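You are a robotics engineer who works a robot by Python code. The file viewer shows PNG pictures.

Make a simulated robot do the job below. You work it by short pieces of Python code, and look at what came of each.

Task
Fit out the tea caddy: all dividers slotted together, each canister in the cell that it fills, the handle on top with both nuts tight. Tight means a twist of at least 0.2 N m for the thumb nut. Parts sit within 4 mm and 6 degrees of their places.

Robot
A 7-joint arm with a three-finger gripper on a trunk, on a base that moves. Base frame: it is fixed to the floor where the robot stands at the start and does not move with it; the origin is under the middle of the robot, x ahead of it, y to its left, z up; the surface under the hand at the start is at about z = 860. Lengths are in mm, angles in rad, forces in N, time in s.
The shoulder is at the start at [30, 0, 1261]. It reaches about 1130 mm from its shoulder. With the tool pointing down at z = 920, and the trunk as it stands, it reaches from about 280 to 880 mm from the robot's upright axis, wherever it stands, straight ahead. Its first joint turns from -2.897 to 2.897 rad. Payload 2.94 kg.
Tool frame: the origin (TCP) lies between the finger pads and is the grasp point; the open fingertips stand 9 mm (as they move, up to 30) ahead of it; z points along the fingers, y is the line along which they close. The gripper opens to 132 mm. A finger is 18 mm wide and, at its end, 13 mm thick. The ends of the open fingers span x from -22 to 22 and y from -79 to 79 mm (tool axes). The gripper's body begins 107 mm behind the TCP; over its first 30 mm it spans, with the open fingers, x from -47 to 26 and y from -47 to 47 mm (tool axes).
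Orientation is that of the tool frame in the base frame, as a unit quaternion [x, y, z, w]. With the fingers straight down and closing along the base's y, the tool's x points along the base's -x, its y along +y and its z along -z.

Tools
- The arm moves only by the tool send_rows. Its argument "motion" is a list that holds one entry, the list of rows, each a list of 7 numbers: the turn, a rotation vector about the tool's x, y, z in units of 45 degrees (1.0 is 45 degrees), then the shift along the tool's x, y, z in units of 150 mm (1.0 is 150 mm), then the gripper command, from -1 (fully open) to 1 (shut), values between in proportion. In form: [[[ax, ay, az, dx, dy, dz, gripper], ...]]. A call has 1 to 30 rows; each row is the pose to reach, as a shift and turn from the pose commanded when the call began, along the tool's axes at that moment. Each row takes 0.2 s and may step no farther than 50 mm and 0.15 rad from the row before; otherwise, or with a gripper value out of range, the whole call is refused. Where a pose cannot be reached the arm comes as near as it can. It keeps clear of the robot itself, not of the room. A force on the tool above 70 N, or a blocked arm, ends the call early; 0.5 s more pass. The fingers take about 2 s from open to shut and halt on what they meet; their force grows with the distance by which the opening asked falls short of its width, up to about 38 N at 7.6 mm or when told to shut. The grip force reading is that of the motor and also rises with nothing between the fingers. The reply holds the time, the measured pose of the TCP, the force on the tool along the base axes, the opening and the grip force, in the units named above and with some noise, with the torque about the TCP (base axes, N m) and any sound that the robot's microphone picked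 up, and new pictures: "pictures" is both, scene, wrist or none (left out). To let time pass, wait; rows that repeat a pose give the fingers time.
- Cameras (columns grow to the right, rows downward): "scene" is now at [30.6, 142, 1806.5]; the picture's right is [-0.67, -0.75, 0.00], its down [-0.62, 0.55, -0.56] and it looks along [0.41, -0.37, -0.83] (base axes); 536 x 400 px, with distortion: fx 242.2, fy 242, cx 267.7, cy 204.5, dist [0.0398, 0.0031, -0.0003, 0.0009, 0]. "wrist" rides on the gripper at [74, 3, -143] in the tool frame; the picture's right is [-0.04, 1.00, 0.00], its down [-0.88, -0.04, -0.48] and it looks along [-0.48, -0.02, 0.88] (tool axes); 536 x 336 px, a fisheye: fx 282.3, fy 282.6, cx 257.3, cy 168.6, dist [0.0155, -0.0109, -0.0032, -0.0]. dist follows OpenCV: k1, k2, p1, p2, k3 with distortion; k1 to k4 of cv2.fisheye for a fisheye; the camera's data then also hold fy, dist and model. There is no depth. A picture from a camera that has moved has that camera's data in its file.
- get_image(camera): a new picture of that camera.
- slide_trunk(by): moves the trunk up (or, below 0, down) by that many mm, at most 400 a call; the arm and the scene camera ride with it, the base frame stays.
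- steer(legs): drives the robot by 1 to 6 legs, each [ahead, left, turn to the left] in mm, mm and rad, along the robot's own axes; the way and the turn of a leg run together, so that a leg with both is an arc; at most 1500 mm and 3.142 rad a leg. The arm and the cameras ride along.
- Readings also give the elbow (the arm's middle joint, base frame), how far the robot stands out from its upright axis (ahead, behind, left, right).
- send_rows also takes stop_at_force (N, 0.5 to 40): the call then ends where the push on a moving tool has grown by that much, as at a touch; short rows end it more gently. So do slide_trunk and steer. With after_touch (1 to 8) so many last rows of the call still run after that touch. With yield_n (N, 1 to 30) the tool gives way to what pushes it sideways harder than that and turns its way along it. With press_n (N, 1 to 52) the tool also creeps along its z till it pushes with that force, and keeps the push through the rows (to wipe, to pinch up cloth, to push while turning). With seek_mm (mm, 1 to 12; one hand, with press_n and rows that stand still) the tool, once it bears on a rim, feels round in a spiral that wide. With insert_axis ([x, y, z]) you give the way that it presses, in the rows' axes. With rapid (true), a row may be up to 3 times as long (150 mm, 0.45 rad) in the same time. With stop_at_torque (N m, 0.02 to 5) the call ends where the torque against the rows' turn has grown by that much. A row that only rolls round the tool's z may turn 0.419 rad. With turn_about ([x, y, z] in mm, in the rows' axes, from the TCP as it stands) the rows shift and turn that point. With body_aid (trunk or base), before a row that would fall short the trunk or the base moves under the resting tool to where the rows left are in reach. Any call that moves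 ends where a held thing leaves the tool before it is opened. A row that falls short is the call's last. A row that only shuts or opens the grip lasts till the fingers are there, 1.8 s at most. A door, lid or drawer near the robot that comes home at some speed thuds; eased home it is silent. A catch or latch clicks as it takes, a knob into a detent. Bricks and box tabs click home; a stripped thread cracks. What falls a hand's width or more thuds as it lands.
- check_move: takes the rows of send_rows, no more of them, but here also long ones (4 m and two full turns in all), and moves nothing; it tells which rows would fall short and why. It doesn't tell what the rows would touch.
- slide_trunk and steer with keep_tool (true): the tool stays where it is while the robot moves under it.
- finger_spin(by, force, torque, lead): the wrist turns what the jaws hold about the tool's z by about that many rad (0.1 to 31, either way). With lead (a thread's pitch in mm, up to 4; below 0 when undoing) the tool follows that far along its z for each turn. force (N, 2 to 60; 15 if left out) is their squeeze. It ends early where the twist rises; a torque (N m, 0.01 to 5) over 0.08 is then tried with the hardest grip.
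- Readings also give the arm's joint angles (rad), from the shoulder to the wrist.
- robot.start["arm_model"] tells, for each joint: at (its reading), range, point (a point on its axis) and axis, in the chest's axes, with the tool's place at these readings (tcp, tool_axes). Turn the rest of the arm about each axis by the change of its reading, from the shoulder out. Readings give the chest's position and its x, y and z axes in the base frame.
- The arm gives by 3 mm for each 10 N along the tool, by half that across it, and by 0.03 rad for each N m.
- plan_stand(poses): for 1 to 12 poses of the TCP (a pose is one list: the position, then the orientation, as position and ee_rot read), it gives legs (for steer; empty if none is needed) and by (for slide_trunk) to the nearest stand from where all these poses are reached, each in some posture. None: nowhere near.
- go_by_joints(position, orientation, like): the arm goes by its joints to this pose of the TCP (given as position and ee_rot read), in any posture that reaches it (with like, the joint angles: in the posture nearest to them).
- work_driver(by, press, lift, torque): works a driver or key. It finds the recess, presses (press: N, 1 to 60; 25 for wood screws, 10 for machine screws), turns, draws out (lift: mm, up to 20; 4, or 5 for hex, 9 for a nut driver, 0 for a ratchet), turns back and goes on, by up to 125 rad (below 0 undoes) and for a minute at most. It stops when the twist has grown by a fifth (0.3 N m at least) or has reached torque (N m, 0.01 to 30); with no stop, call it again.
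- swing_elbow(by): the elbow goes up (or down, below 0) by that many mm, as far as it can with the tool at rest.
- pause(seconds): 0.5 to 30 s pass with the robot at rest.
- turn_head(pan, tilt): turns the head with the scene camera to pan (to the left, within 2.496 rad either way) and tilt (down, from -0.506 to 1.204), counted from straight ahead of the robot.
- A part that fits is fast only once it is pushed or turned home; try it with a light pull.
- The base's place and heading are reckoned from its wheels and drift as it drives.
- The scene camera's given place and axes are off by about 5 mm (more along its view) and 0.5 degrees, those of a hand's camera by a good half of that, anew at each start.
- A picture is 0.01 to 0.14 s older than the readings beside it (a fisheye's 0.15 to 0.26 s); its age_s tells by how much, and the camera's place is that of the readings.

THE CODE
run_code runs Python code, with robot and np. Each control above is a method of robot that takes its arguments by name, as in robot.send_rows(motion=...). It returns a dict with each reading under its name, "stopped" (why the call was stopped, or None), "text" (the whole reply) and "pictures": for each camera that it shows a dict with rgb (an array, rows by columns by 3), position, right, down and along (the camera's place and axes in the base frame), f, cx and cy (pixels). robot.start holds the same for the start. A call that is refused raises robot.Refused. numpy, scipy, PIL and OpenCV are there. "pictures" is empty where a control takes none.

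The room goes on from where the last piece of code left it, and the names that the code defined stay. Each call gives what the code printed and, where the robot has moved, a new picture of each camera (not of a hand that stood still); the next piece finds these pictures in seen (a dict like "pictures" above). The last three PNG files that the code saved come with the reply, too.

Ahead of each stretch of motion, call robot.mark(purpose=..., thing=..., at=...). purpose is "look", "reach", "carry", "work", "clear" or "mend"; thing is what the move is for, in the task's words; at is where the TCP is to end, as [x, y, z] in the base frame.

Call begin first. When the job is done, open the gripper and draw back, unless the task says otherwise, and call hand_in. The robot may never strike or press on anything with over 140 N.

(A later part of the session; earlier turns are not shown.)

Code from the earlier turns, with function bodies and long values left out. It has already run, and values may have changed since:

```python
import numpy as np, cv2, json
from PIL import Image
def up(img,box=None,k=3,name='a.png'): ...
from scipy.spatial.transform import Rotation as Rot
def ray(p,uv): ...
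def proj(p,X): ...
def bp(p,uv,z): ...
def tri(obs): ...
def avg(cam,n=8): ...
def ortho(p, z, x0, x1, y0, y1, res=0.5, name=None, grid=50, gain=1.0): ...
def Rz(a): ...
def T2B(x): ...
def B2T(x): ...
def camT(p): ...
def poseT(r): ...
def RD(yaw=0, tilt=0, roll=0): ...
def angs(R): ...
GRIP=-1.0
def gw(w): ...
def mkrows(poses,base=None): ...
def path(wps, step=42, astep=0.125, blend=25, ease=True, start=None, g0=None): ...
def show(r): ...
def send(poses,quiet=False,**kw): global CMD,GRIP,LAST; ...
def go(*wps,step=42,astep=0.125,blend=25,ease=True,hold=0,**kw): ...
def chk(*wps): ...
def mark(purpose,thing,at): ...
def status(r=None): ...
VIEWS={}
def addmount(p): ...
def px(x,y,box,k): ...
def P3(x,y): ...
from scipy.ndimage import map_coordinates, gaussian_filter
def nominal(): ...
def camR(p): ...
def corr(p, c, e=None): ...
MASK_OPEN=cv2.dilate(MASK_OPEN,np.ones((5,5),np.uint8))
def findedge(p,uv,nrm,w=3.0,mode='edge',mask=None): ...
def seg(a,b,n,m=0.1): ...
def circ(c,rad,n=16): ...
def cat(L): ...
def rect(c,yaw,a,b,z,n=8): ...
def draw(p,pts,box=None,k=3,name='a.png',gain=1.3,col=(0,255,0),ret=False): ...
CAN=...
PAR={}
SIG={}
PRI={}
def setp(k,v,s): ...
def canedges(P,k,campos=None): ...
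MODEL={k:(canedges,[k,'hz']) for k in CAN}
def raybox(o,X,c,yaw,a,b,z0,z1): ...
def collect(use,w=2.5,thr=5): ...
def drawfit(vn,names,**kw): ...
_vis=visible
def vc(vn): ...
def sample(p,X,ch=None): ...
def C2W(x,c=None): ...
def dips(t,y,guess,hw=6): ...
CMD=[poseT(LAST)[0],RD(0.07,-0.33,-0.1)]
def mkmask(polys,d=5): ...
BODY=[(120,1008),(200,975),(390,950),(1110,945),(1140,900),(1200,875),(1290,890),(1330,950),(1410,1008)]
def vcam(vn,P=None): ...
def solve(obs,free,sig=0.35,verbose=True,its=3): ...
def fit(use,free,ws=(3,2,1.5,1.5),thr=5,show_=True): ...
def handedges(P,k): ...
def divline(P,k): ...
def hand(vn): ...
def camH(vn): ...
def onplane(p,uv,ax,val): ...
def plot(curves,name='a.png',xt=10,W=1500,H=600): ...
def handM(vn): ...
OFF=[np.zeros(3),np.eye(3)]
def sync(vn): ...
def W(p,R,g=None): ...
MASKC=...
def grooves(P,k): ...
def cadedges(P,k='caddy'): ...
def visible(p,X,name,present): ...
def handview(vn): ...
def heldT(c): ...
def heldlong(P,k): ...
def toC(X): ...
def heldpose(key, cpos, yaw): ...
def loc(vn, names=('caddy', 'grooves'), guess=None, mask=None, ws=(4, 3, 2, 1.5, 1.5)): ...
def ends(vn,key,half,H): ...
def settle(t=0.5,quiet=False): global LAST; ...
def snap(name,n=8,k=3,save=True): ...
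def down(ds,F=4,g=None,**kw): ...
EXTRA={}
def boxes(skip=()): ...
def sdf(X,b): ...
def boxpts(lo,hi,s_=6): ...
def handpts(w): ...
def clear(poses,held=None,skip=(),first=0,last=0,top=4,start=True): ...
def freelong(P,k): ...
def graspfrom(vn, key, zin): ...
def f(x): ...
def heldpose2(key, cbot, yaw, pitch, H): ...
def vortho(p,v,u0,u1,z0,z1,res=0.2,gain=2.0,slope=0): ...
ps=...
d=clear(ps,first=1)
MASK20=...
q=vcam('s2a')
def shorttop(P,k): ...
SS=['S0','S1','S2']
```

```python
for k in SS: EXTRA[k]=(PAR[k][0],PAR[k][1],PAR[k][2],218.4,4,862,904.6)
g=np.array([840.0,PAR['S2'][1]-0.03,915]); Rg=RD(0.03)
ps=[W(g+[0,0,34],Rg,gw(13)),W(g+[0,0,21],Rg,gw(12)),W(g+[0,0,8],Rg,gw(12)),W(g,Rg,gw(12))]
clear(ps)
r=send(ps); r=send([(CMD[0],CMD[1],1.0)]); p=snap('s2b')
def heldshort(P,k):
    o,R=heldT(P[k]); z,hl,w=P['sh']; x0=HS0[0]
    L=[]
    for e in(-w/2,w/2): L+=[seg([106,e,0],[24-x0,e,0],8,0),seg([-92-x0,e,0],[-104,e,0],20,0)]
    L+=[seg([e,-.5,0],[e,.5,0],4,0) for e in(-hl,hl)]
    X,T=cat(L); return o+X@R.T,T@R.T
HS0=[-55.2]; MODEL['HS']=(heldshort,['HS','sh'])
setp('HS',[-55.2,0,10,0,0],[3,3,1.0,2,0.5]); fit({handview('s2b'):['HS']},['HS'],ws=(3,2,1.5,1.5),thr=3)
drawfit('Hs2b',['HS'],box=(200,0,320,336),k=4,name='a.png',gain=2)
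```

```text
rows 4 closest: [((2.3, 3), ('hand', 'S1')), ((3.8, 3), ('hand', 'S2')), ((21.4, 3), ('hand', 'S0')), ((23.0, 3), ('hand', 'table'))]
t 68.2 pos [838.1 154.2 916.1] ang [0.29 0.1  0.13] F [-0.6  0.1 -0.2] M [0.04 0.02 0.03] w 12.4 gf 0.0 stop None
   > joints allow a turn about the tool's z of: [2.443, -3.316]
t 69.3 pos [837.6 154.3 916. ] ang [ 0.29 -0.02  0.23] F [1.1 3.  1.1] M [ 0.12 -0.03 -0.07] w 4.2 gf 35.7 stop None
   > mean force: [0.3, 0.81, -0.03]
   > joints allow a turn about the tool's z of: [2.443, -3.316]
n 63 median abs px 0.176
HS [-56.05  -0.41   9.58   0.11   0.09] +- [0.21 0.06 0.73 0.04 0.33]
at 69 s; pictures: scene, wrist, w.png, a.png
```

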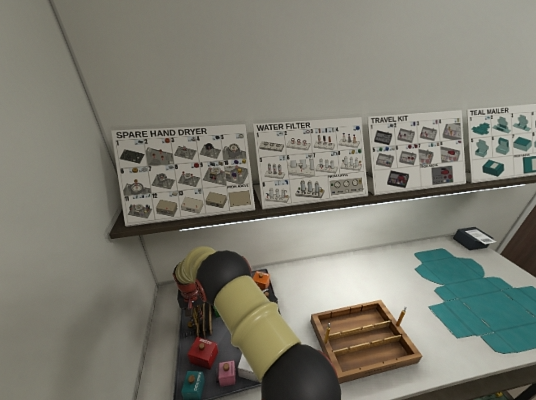

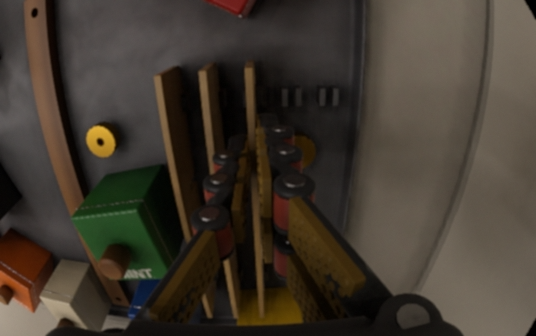

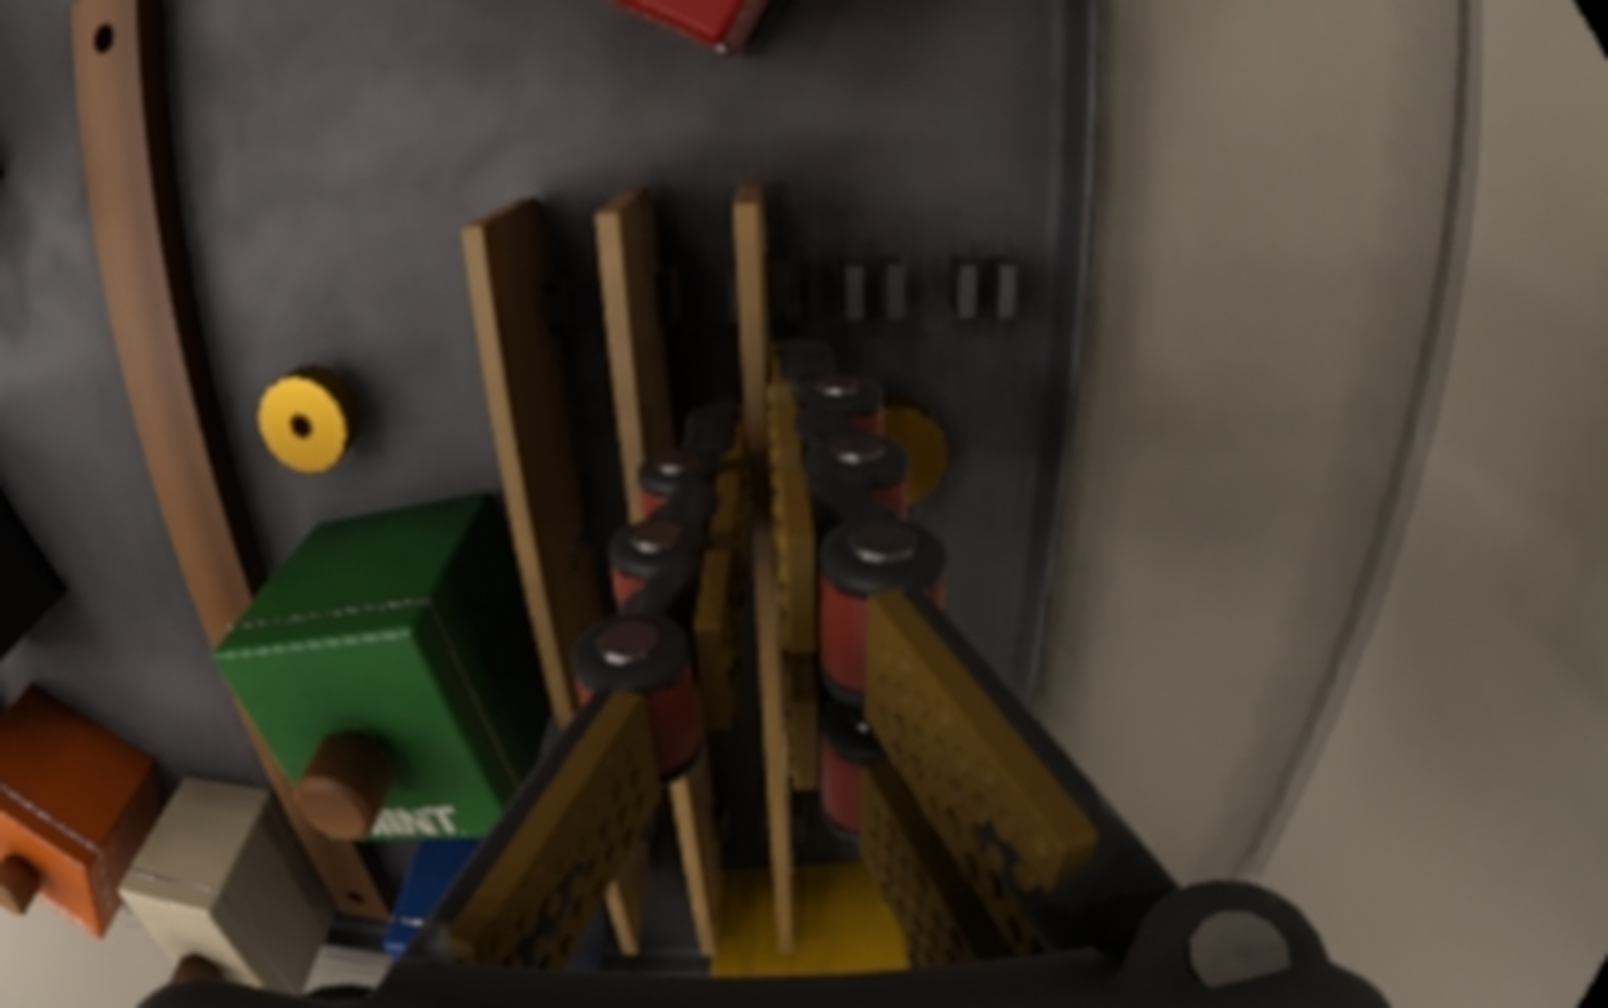

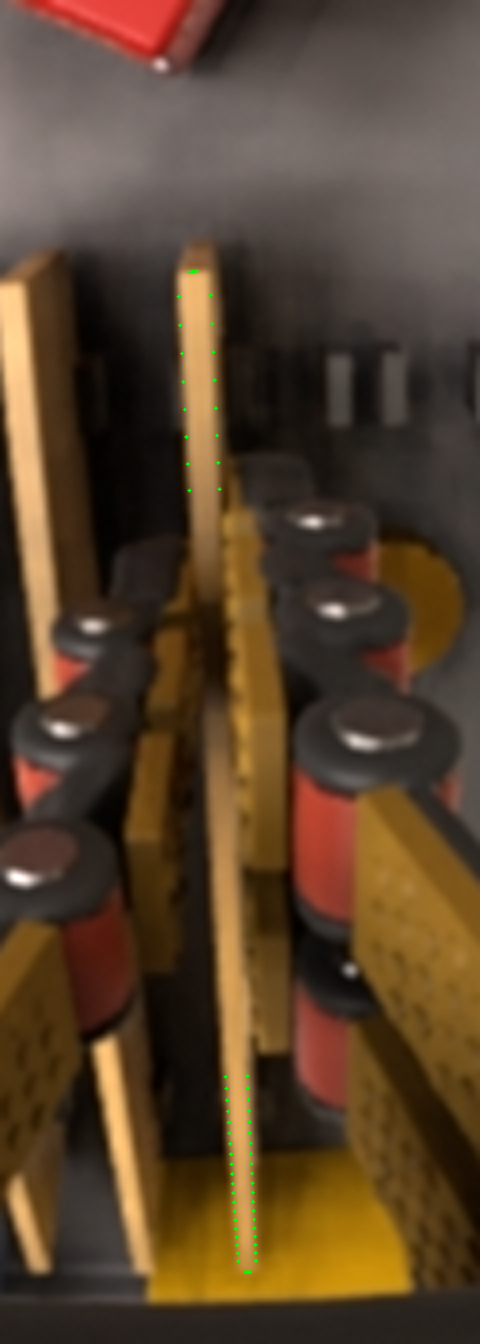

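```python
del EXTRA['S2']; HSD=42.3
def heldS():
    o,R=heldT(PAR['HS']); return o+boxpts([-109.2,-2,0],[109.2,2,HSD],5)@R.T
c0_=CMD[0].copy(); Rc=CMD[1].copy()
OFF[0]=np.array([-2.0,1.0,1.8]); OFF[1]=Rot.from_rotvec(np.radians([0.2,0.2,0.2])).as_matrix()
tp,tR=heldpose2('HS',[0,-65.15,9],-180,0,HSD)
ps=[(c0_+[0,0.3,10],Rc,1.0),(c0_+[0,0.3,30],Rc,1.0)]
ps+=path([(c0_+[0,0,62],Rc),W([805,125,1010],RD(-5)),W([770,-100,1015],RD(-70)),W([750,-310,1015],RD(-125)),W([715,-450,1005],RD(-172)),W([696,-535,985],RD(-180)),W(tp,tR)],step=44,astep=0.135,blend=25,start=ps[-1])
d=clear(ps,heldS(),first=3,top=6); print(tp)
print(robot.check_move(motion=[mkrows(ps[1::2])])['text'])
```

```text
rows 30 closest: [((8.9, 29), ('held', 'wall far')), ((9.7, 29), ('held', 'wall near')), ((15.2, 29), ('held', 'D1')), ((15.4, 29), ('held', 'D2')), ((16.2, 5), ('held', 'green knob')), ((17.6, 3), ('held', 'red'))]
[ 694.69346867 -537.55905074  969.87862075]
would fall short: row 15 (row 15: joint 7 at its end (1 is at the shoulder); short by 5.0 mm and 0.785 rad; another posture of the arm reaches the last pose; with body_aid the robot looks for a place from which the rows are in reach)
at 69 s; pictures: scene, wrist
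```

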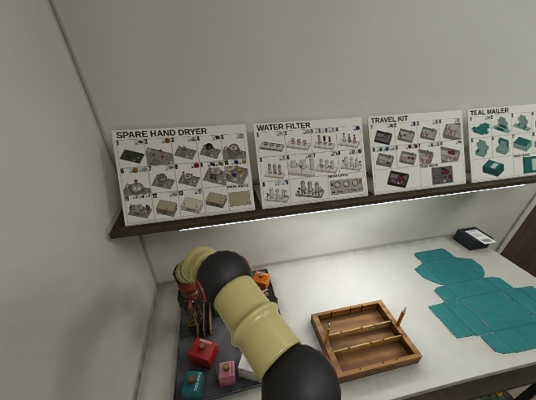

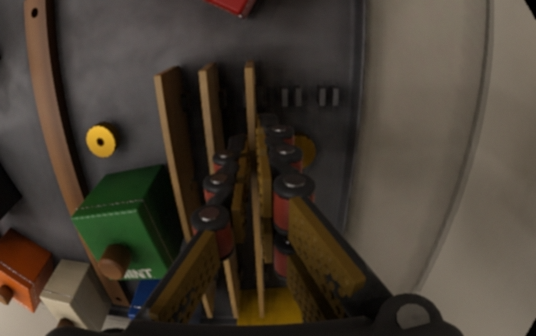

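```python
def mkrows(poses,base=None):
    p0,Rb=base if base is not None else CMD
    rows=[]; prev=np.zeros(3)
    for p,R,g in poses:
        rv=Rot.from_matrix(Rb.T@R).as_rotvec(); n=np.linalg.norm(rv)
        if n>1:
            alt=rv-2*np.pi*rv/n
            if np.linalg.norm(alt-prev)<np.linalg.norm(rv-prev): rv=alt
        prev=rv; d=Rb.T@(np.array(p)-p0)/150
        rows.append([float(x) for x in (*(rv/(np.pi/4)),*d,g)])
    return rows
def reach(ps):
    t=robot.check_move(motion=[mkrows(ps if len(ps)<=30 else ps[::-2][::-1])])['text']; print(t); return t.startswith('every row')
MASKS=np.maximum(MASKC,mkmask([[(728,180),(768,180),(800,960),(765,960)]],5))
if reach(ps):
    mark('carry','first short divider',heldpose2('HS',[0,-65.15,-39],-180,0,HSD)[0])
    r=send(ps); settle(); status(); p=snap('s2c',save=False); loc('s2c',mask=MASKS,ws=(5,4,3,2,1.5,1.5)); fit({handview('s2c'):['HS']},['HS'],ws=(2,1.5)); ends('s2c','HS',109.2,HSD); sync('s2c')
    drawfit('s2c',['caddy','grooves'],name='w.png')
```

```text
every row is in reach
t 76.4 pos [ 693.  -537.6  970.4] ang [-179.69    0.2     0.25] F [-0.5  0.9 -0.4] M [ 0.02 -0.04  0.02] w 4.2 gf 35.5 stop None
   > joints allow a turn about the tool's z of: [0.524, -5.411]
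t 76.9 pos [ 694.4 -537.9  970.6] ang [-179.69    0.22    0.14] F [ 0.8 -0.5 -0.9] M [ 0.03 -0.03  0.03] w 4.2 gf 34.8 stop None
   > mean force: [0.36, 0.18, -0.44]
q [0.883, 0.543, 0.525, 1.347, -0.002, 0.724, 2.473] elbow [ 446. -349. 1525.] trunk [-325.0, 215.0] base [123.1, -181.7, 0.006]
n 201 median abs px 0.114
e_s2c [-1.   -2.77 -5.55 12.09 -1.21 -2.64] +- [0.21 0.48 0.32 1.59 1.02 0.51]
n 64 median abs px 0.161
HS [-55.1    0.05   9.46  -0.03  -0.38] +- [0.22 0.05 0.73 0.04 0.33]
bottom ends in caddy frame [[108.59, -66.09, 3.33], [-109.8, -66.64, 5.34]] mid [ -0.61 -66.37   4.33]
hand [ 693.54 -538.82  965.03] [-179.84    0.14   -0.55] cmd-hand [-0.84  2.26  6.65] [-0.35  0.14  0.2 ]
at 77 s; pictures: scene, wrist, w.png
```

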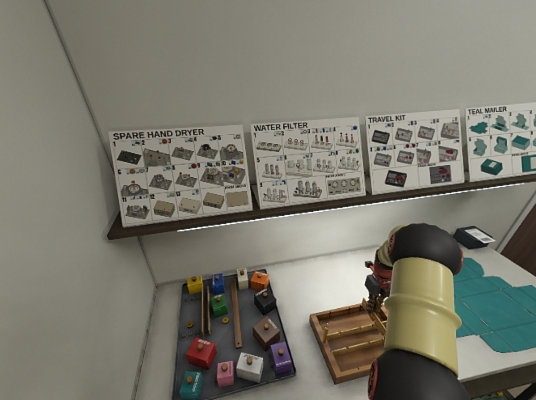

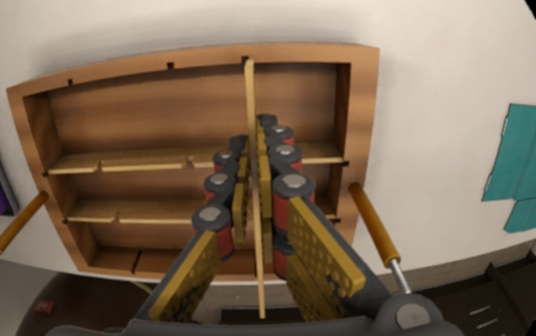

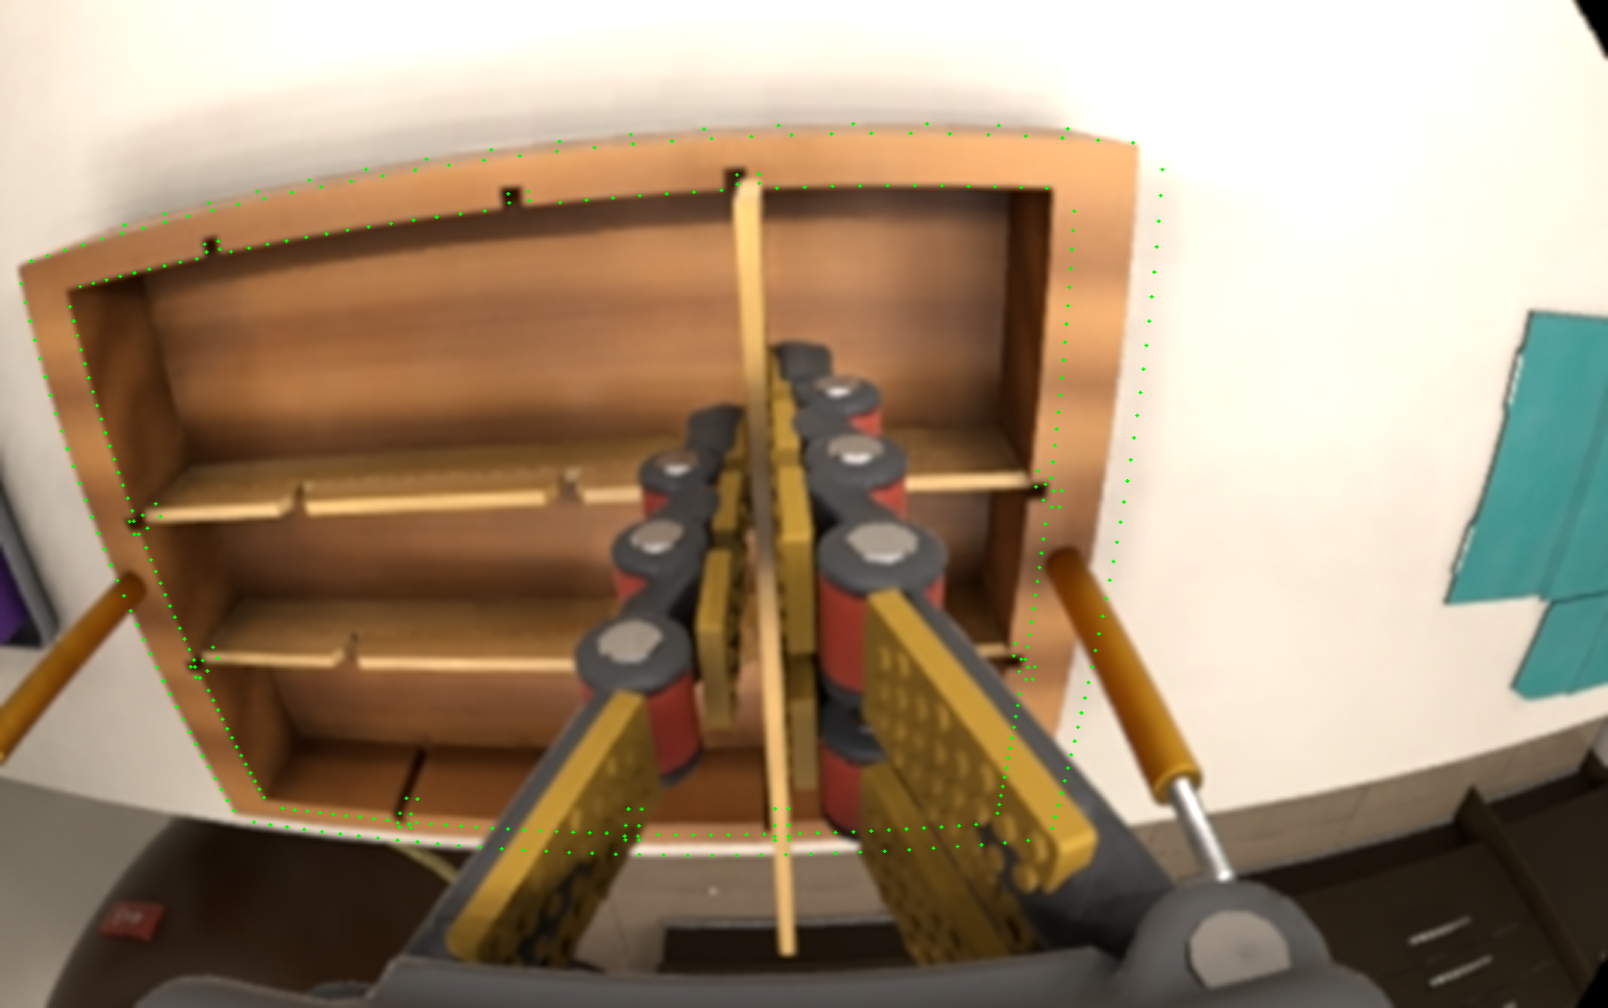

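```python
def coarse(vn,names,rng=8,rz=(-4,-2,0,2,4),key=None):
    V=VIEWS[vn]; p=vcam(vn); mask=V.get('mask',MASK_OPEN)
    g=np.stack([gaussian_filter(V['f32'][...,c],0.9) for c in range(3)],-1); gx=np.gradient(g,axis=1); gy=np.gradient(g,axis=0)
    Xs=[];Ts=[]
    for k in names:
        X,T=MODEL[k][0](PAR,k)[:2]; v=visible(p,X,k,names); Xs.append(X[v]); Ts.append(T[v])
    X=np.vstack(Xs); T=np.vstack(Ts); uv=proj(p,X); d=proj(p,X+T*.5)-uv; d/=np.linalg.norm(d,axis=1)[:,None]+1e-9; n=np.c_[-d[:,1],d[:,0]]
    ok=(uv[:,0]>10)&(uv[:,0]<525)&(uv[:,1]>10)&(uv[:,1]<325); ok&=mask[np.clip(uv[:,1].round().astype(int),0,335),np.clip(uv[:,0].round().astype(int),0,535)]==0
    X=X[ok]; n=n[ok]; best=(-1,None)
    for dz in rz:
        for du in np.arange(-rng,rng+.1,1.0):
            for dv in np.arange(-rng,rng+.1,1.0):
                w=proj(p,X-np.array([du,dv,dz])); i=np.clip(w[:,1].round().astype(int),0,335); j=np.clip(w[:,0].round().astype(int),0,535)
                s_=np.sqrt(np.linalg.norm(gx[i,j]*n[:,:1]+gy[i,j]*n[:,1:],axis=1)).sum()
                if s_>best[0]: best=(s_,np.array([du,dv,dz]))
    return best[1]
def loc(vn,names=('caddy','grooves'),mask=None,ws=(2,1.5,1.5,1.2),e0=(0,-1.5,-1.5),rng=6,thr=5,**k):
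    if mask is not None: VIEWS[vn]['mask']=mask
    setp('e_'+vn,np.r_[e0,0,0,0],[4,4,4,6,6,6]); PAR['e_'+vn][:3]+=coarse(vn,names,rng)
    fit({vn:list(names)},['e_'+vn],ws=ws,thr=thr)
def visible(p,X,name,present):
    v=_vis(p,X,name,present); c=PAR['caddy']
    if name=='caddy':
        low=X[:,2]<c[7]-10; o=p['position']; Y=(X-np.array([c[0],c[1],0]))@Rz(np.radians(c[2])); oc=(o-np.array([c[0],c[1],0]))@Rz(np.radians(c[2]))
        side=np.abs(Y[:,0])>c[3]/2+c[5]-0.5; out=np.where(side,np.sign(Y[:,0])*(oc[0]-Y[:,0]),np.sign(Y[:,1])*(oc[1]-Y[:,1]))
        v&=~low|(out>40)
        # the outer top edge is unsure where the wall shows as a thin strip
        outer=(np.abs(Y[:,0])>c[3]/2+c[5]-0.5)|(np.abs(Y[:,1])>c[4]/2+c[6]-0.5)
        v&=~(outer&~low&(out>0)&(out<25))
    if name=='grooves':
        o=p['position']; low=X[:,2]<c[7]-1; t=(c[7]-o[2])/(X[:,2]-o[2]); Y=(o+(X-o)*t[:,None]-np.array([c[0],c[1],0]))@Rz(np.radians(c[2]))
        v&=~low|((np.abs(Y[:,0])<c[3]/2-1)&(np.abs(Y[:,1])<c[4]/2-1))
        Yx=toC(X); v&=~(low&(np.abs(Yx[:,1])>130))
        for vv in FILLED: v&=~(np.abs(Yx[:,1]-vv)<5)
    return v
FILLED=[]
loc('s2c'); ends('s2c','HS',109.2,HSD); sync('s2c')
drawfit('s2c',['caddy','grooves'],name='w.png',gain=1.0)
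```

```text
n 233 median abs px 0.082
e_s2c [ 0.16 -3.62  0.18 -0.47  0.75 -0.65] +- [0.16 0.26 0.16 0.87 0.72 0.48]
bottom ends in caddy frame [[109.36, -69.36, 9.02], [-109.02, -70.32, 11.47]] mid [  0.17 -69.84  10.25]
hand [ 694.42 -541.53  970.84] [-179.73    0.26    0.16] cmd-hand [-1.72  4.97  0.84] [0.37 0.03 0.08]
at 77 s; pictures: w.png
```

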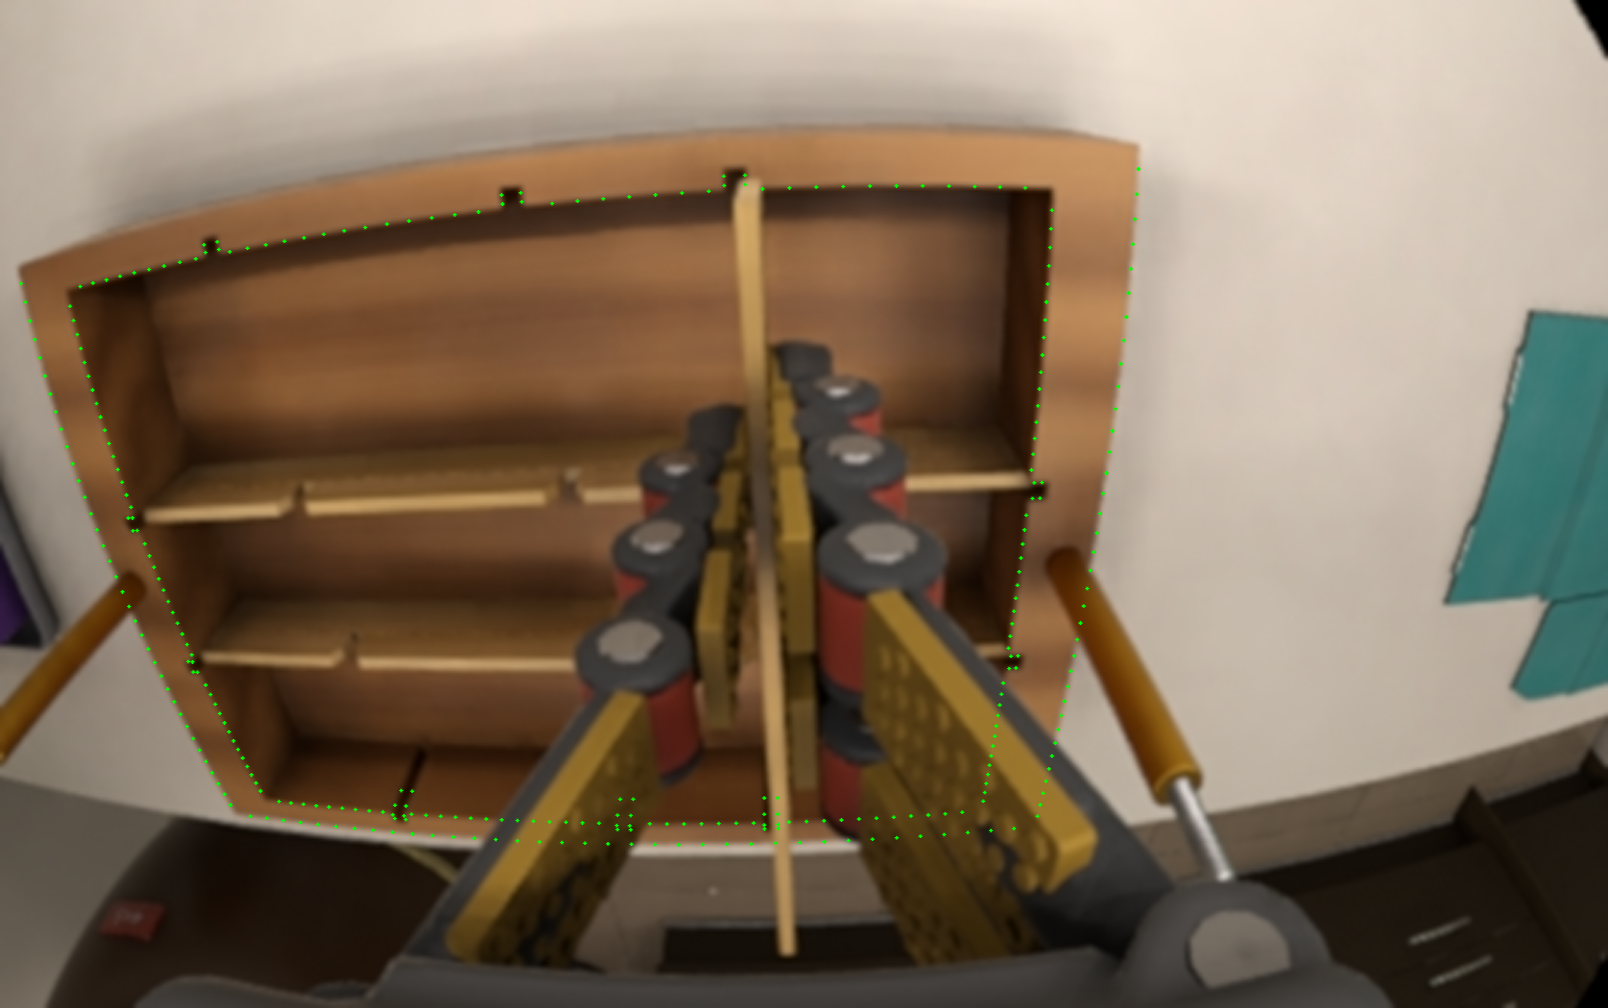

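```python
CV=['c0','d1f','d1h','d2c','d2g','d2l','s2c']
for vn in CV:
    if vn!='c0': PRI['e_'+vn][:]=[0,-2,-1,0,0,0]; SIG['e_'+vn][:]=[2,2,1.5,3,3,3]
SIG['gr'][:]=0.5; PRI['caddy'][:]=PAR['caddy']; SIG['caddy'][:]=[.3,.3,.05,1,.3,.5,.5,.3]
fit({vn:['caddy','grooves'] for vn in CV},['caddy','gr','fs']+['e_'+v for v in CV],ws=(1.5,1.2,1.2))
GV=PAR['gr'][:3].copy()
ends('s2c','HS',109.2,HSD); sync('s2c')
def step_to(key,cbot,yaw,pitch,H,gain=1.0,vn=None):
    tp,tR=heldpose2(key,cbot,yaw,pitch,H); p,R,_=W(tp,tR)
    dp=p-CMD[0]; dp[:2]*=gain; dR=Rot.from_rotvec(Rot.from_matrix(R@CMD[1].T).as_rotvec()*gain).as_matrix()
    return (CMD[0]+dp,dR@CMD[1],GRIP)
r=send([step_to('HS',[0,GV[2],3.5],-180,0,HSD,0.9)]); settle()
p=snap('s2d',save=False); loc('s2d',mask=MASKS); fit({handview('s2d'):['HS']},['HS'],ws=(2,1.5)); ends('s2d','HS',109.2,HSD); sync('s2d')
drawfit('s2d',['caddy','grooves'],box=(150,30,380,330),k=4,name='w.png',gain=1.0)
```

```text
n 1455 median abs px 0.079
caddy [ 638.6  -471.96    0.06  210.2   281.29   11.92   22.08  909.08] +- [0.28 0.28 0.04 0.23 0.27 0.04 0.08 0.27]
gr [ 77.33 -12.02 -65.23 -35.79  23.75   4.95   5.  ] +- [0.12 0.09 0.11 0.16 0.15 0.05 0.5 ]
fs [ 0.06 -0.08 -0.24] +- [0.8  0.18 0.17]
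e_c0 [-1.42 -2.62 -1.8   0.06 -2.09 -1.17] +- [0.49 0.5  0.43 1.22 1.26 0.82]
e_d1f [ 0.93 -2.83 -0.87  1.44  1.34 -2.12] +- [0.44 0.36 0.34 0.89 1.35 0.82]
e_d1h [ 0.34 -4.53 -1.48  1.95  2.53  0.16] +- [0.39 0.33 0.31 0.81 1.16 0.81]
e_d2c [ 0.19 -1.49 -0.01 -2.63 -0.61 -0.88] +- [0.41 0.37 0.35 0.92 1.22 0.83]
e_d2g [-0.88 -1.24 -0.88 -1.11 -2.39  0.55] +- [0.4  0.36 0.34 0.87 1.14 0.85]
e_d2l [ 0.22 -2.2  -1.4  -1.08 -2.14 -0.79] +- [0.35 0.34 0.31 0.75 0.94 0.84]
e_s2c [ 0.39 -3.48 -0.05  0.25  0.56 -0.53] +- [0.38 0.41 0.37 1.05 0.94 0.86]
bottom ends in caddy frame [[109.59, -69.32, 8.79], [-108.8, -70.23, 11.2]] mid [  0.39 -69.77   9.99]
hand [ 694.67 -541.3   970.59] [-179.72    0.25    0.12] cmd-hand [-1.98  4.75  1.09] [0.32 0.04 0.08]
t 77.5 pos [ 691.2 -534.5  966.1] ang [179.72  -0.24   0.09] F [ 0.5  0.7 -0.6] M [ 0.04 -0.03  0.01] w 4.2 gf 35.3 stop None
   > joints allow a turn about the tool's z of: [0.524, -5.411]
t 78.0 pos [ 691.6 -534.8  966. ] ang [179.84  -0.24   0.09] F [-0.2 -0.2 -0.1] M [ 0.01  0.   -0.03] w 4.2 gf 36.0 stop None
   > mean force: [-0.06, 0.08, -0.39]
n 237 median abs px 0.094
e_s2d [ 1.76 -2.75 -1.24 -1.78  1.21 -1.13] +- [0.16 0.23 0.15 0.77 0.7  0.46]
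n 63 median abs px 0.125
HS [-55.13   0.13   9.33  -0.04  -0.44] +- [0.23 0.05 0.73 0.04 0.33]
bottom ends in caddy frame [[108.46, -66.32, 3.44], [-109.93, -65.37, 4.48]] mid [ -0.73 -65.85   3.96]
hand [ 693.23 -537.73  964.84] [179.77  -0.17   0.19] cmd-hand [-1.41  4.94  0.96] [ 0.5  -0.11  0.36]
at 78 s; pictures: scene, wrist, w.png
```

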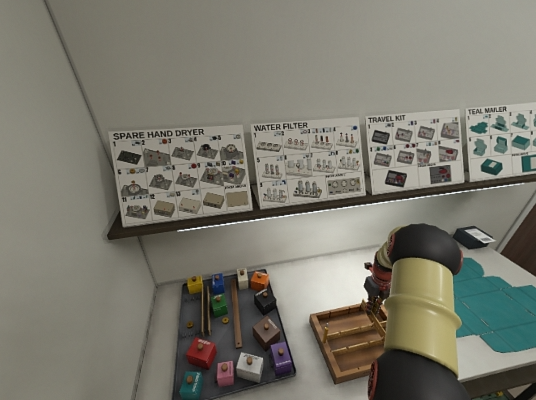

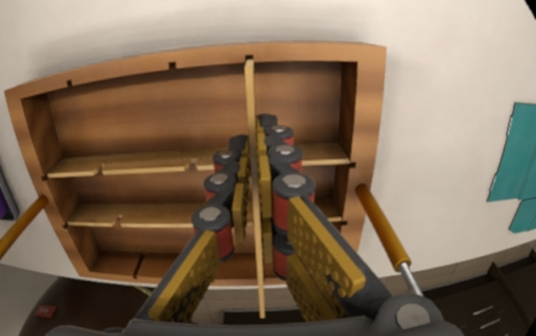

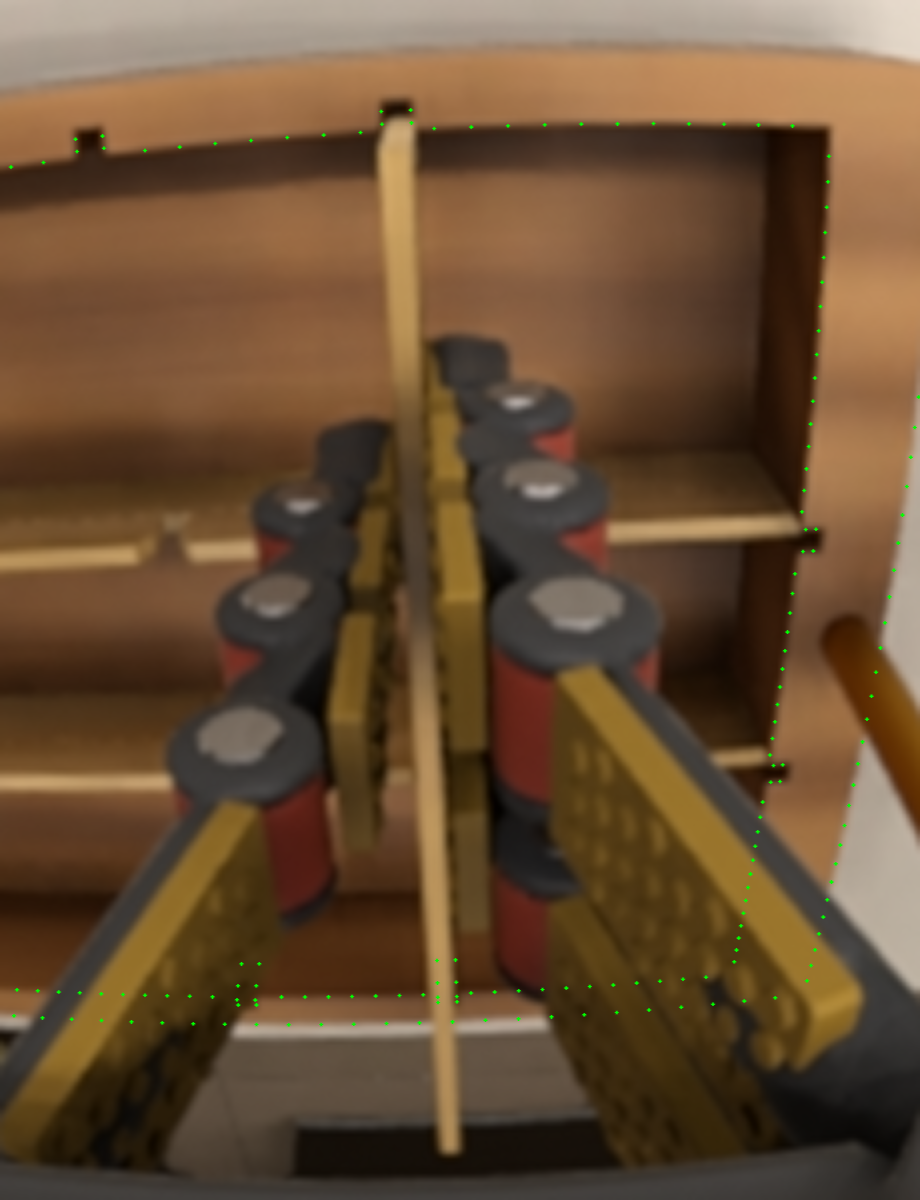

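```python
def tiproll(vn,key='HS'):
    hv='H'+vn; p=vcam(hv); o,R=heldT(PAR[key]); out=[]
    for z in(2,20,32):
        ys=np.arange(-6,6,0.05); X=o+np.c_[np.full_like(ys,109.2),ys,np.full_like(ys,z)]@R.T; y=sample(p,X,1)
        g=np.gradient(gaussian_filter(y,4)); a=ys[:120][np.argmax(g[:120])]; b=ys[120:][np.argmin(g[120:])]; out.append((z,round((a+b)/2,2),round(b-a,2)))
    print('near end face: z, centre, width',out)
tiproll('s2c'); tiproll('s2d')
r=send([step_to('HS',[0,GV[2],2.8],-180,0,HSD,1.0)]); settle()
p=snap('s2e',save=False); loc('s2e',mask=MASKS); fit({handview('s2e'):['HS']},['HS'],ws=(2,1.5)); E=ends('s2e','HS',109.2,HSD); sync('s2e'); tiproll('s2e')
drawfit('s2e',['caddy','grooves'],box=(215,40,285,90),k=14,name='w.png',gain=1.0)
```

```text
near end face: z, centre, width [(2, np.float64(0.3), np.float64(4.5)), (20, np.float64(-0.0), np.float64(4.5)), (32, np.float64(-0.1), np.float64(4.0))]
near end face: z, centre, width [(2, np.float64(0.32), np.float64(4.55)), (20, np.float64(0.12), np.float64(4.25)), (32, np.float64(-0.55), np.float64(2.6))]
t 78.4 pos [ 692.7 -532.3  965.4] ang [-179.58   -0.53   -0.4 ] F [ 0.6 -0.8  0.9] M [-0.02  0.22  0.02] w 4.2 gf 36.5 stop None
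   > joints allow a turn about the tool's z of: [0.524, -5.411]
t 78.9 pos [ 692.7 -532.4  965.2] ang [-179.71   -0.42   -0.39] F [0.9 0.1 2.3] M [ 0.01  0.21 -0.02] w 4.2 gf 36.1 stop None
   > mean force: [0.09, 0.33, 1.23]
n 237 median abs px 0.088
e_s2e [ 1.36 -3.36 -0.77 -3.12  1.07 -0.84] +- [0.16 0.24 0.15 0.8  0.7  0.47]
n 63 median abs px 0.131
HS [-55.05   0.12   9.24  -0.03  -0.49] +- [0.22 0.05 0.73 0.04 0.33]
bottom ends in caddy frame [[109.31, -63.96, 3.26], [-109.08, -64.79, 3.78]] mid [  0.11 -64.37   3.52]
hand [ 693.87 -536.17  964.49] [-179.75   -0.36   -0.21] cmd-hand [-1.56  4.07  0.41] [ 0.29 -0.2   0.14]
near end face: z, centre, width [(2, np.float64(0.35), np.float64(4.5)), (20, np.float64(0.17), np.float64(4.45)), (32, np.float64(-0.0), np.float64(4.3))]
at 79 s; pictures: scene, wrist, w.png
```

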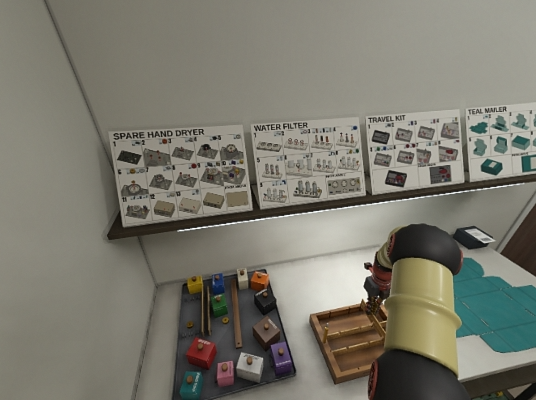

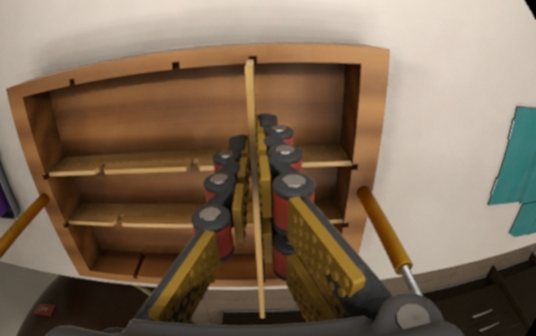

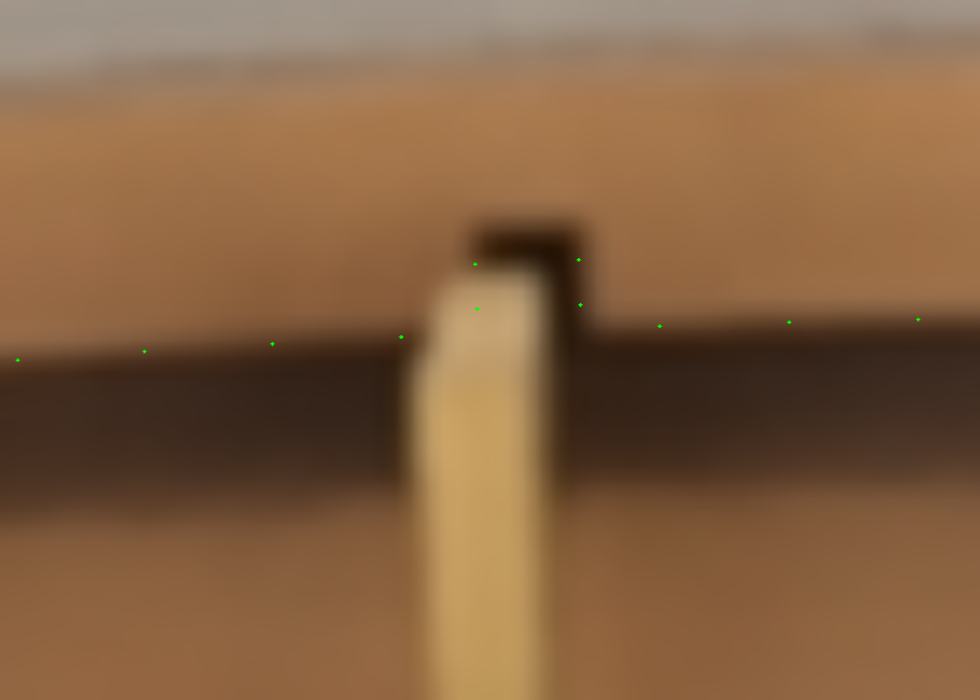

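```python
p0,R=CMD
R2=Rz(np.radians(-0.1))@R
r=send([(p0+np.array([0,dv,dz]),R2,1.0) for dv,dz in((-0.7,0),(-1.2,-0.8))]); settle()
p=snap('s2f',save=False); loc('s2f',mask=MASKS); fit({handview('s2f'):['HS']},['HS'],ws=(2,1.5)); E=ends('s2f','HS',109.2,HSD); sync('s2f')
drawfit('s2f',['caddy','grooves'],box=(215,40,285,90),k=14,name='w.png',gain=1.0)
```

```text
t 79.8 pos [ 692.9 -534.4  964.9] ang [-179.82   -0.18   -0.48] F [0.5 0.2 1.5] M [ 0.01  0.18 -0.08] w 4.2 gf 35.2 stop None
   > joints allow a turn about the tool's z of: [0.524, -5.411]
t 80.3 pos [ 693.  -534.8  965.2] ang [-179.82   -0.31   -0.38] F [-0.2 -0.   0.8] M [ 0.04  0.19 -0.06] w 4.2 gf 35.9 stop None
   > mean force: [0.04, 0.43, 0.91]
n 237 median abs px 0.101
e_s2f [ 0.99 -2.06 -0.81 -2.47 -0.08 -2.17] +- [0.16 0.24 0.15 0.8  0.7  0.47]
n 63 median abs px 0.112
HS [-54.91   0.08   9.19   0.02  -0.51] +- [0.21 0.05 0.72 0.04 0.33]
bottom ends in caddy frame [[109.5, -65.07, 3.12], [-108.9, -64.98, 3.88]] mid [  0.3  -65.02   3.5 ]
hand [ 693.98 -537.07  964.37] [-179.94   -0.31   -0.24] cmd-hand [-1.67  3.77 -0.27] [ 0.27 -0.24  0.23]
at 80 s; pictures: scene, wrist, w.png
```

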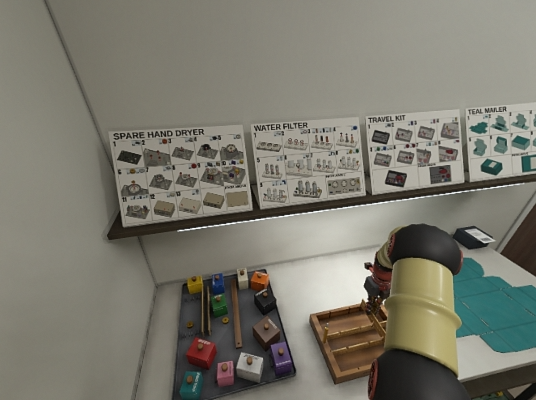

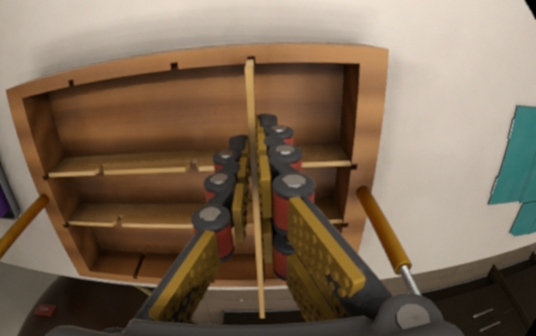

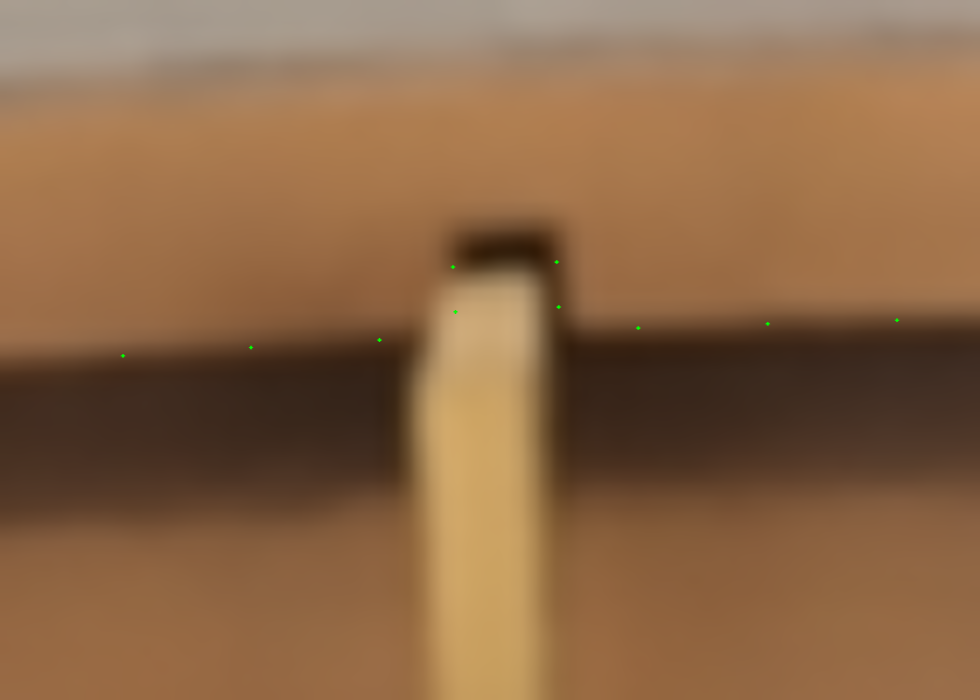

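```python
for i in range(3):
    p0,R=CMD
    r=send([(p0+np.array([0,-0.5,-0.2]),R,1.0)])
    if B2T(r['ft_torque'])[1]<0.1: break
settle()
p=snap('s2g',save=False); loc('s2g',mask=MASKS); fit({handview('s2g'):['HS']},['HS'],ws=(2,1.5)); E=ends('s2g','HS',109.2,HSD); sync('s2g')
drawfit('s2g',['caddy','grooves'],box=(215,40,285,90),k=14,name='w.png',gain=1.0)
```

```text
t 80.5 pos [ 693.  -534.8  965.2] ang [-179.82   -0.31   -0.38] F [-0.5  0.6  0.1] M [ 0.02  0.2  -0.1 ] w 4.2 gf 36.2 stop None
   > joints allow a turn about the tool's z of: [0.524, -5.411]
t 81.0 pos [ 693.1 -536.   965.5] ang [-179.94   -0.66   -0.3 ] F [-0.3  1.5 -0.8] M [ 0.02 -0.03 -0.12] w 4.2 gf 35.3 stop None
   > joints allow a turn about the tool's z of: [0.524, -5.411]
t 81.5 pos [ 693.  -535.9  965.7] ang [179.95  -0.76  -0.43] F [ 0.7 -0.9  0.1] M [-0.02 -0.02 -0.05] w 4.2 gf 36.0 stop None
   > mean force: [0.83, 0.2, -0.06]
n 234 median abs px 0.094
e_s2g [ 1.2  -1.96 -2.5  -3.49  1.49  1.24] +- [0.16 0.24 0.15 0.82 0.71 0.47]
n 63 median abs px 0.124
HS [-55.04   0.06   9.23   0.04  -0.49] +- [0.21 0.05 0.73 0.04 0.33]
bottom ends in caddy frame [[109.74, -66.53, 2.38], [-108.66, -66.23, 1.66]] mid [  0.54 -66.38   2.02]
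hand [ 694.   -538.47  963.28] [-179.98   -0.67   -0.23] cmd-hand [-1.69  4.17  0.42] [0.27 0.12 0.26]
at 82 s; pictures: scene, wrist, w.png
```

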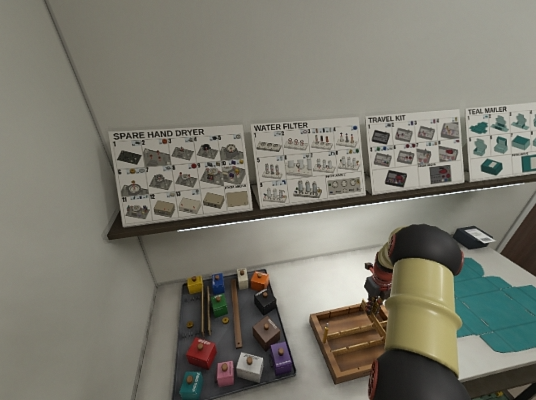

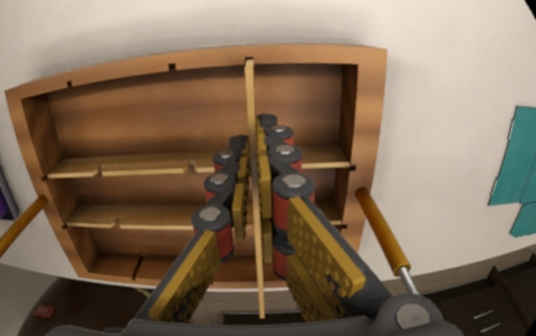

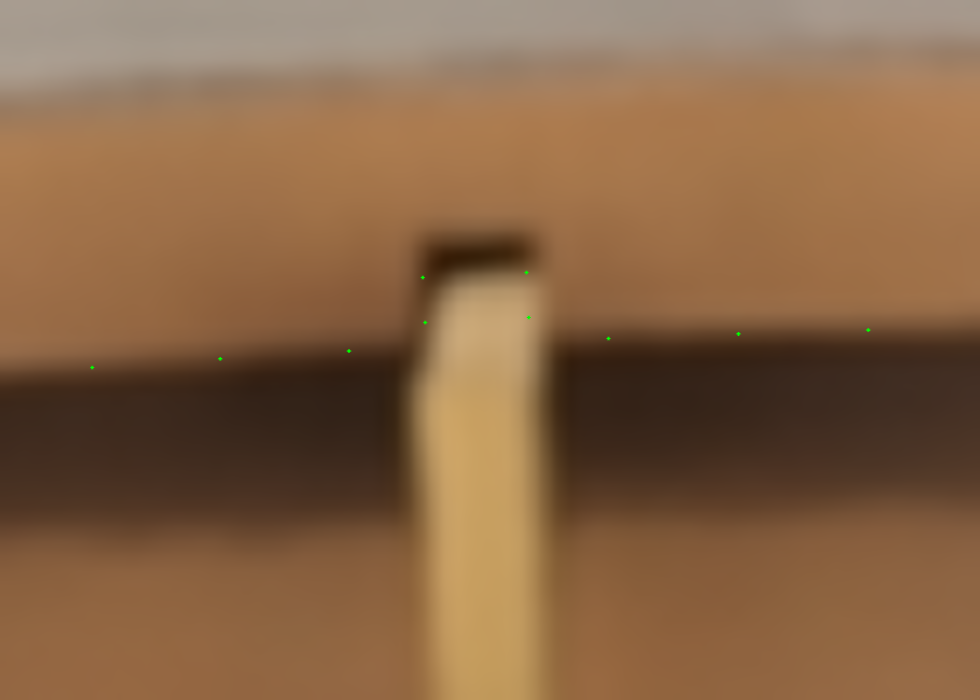

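```python
p0,R=CMD
r=send([(p0+np.array([-0.3,0.9,dz]),R,1.0) for dz in (-0.5,-1.2,-2.2,-3.2)]); settle()
p=snap('s2h',save=False); loc('s2h',mask=MASKS); fit({handview('s2h'):['HS']},['HS'],ws=(2,1.5)); E=ends('s2h','HS',109.2,HSD); sync('s2h')
drawfit('s2h',['caddy','grooves'],box=(215,40,285,90),k=14,name='w.png',gain=1.0)
```

```text
t 82.7 pos [ 693.  -534.4  961.3] ang [-179.82   -0.89   -0.33] F [ 1.4  0.1 -0.4] M [ 0.   -0.01  0.02] w 4.2 gf 35.7 stop None
   > joints allow a turn about the tool's z of: [0.524, -5.411]
t 83.2 pos [ 693.  -534.4  961.3] ang [-179.82   -0.66   -0.3 ] F [ 1.4 -0.7 -0.4] M [-0.06 -0.05 -0.01] w 4.2 gf 35.4 stop None
   > mean force: [-0.31, -0.92, 0.0]
n 238 median abs px 0.095
e_s2h [ 0.71 -2.26 -0.73 -2.62  0.37 -0.95] +- [0.15 0.23 0.14 0.78 0.7  0.46]
n 60 median abs px 0.129
HS [-56.5    0.08   9.65  -0.01  -0.26] +- [1.79 0.06 0.87 0.04 0.45]
bottom ends in caddy frame [[108.07, -64.93, -0.35], [-110.32, -65.21, -1.81]] mid [ -1.12 -65.07  -1.08]
hand [ 693.65 -536.97  960.58] [-179.87   -0.64   -0.15] cmd-hand [-1.64  3.57 -0.08] [0.35 0.08 0.16]
at 83 s; pictures: scene, wrist, w.png
```

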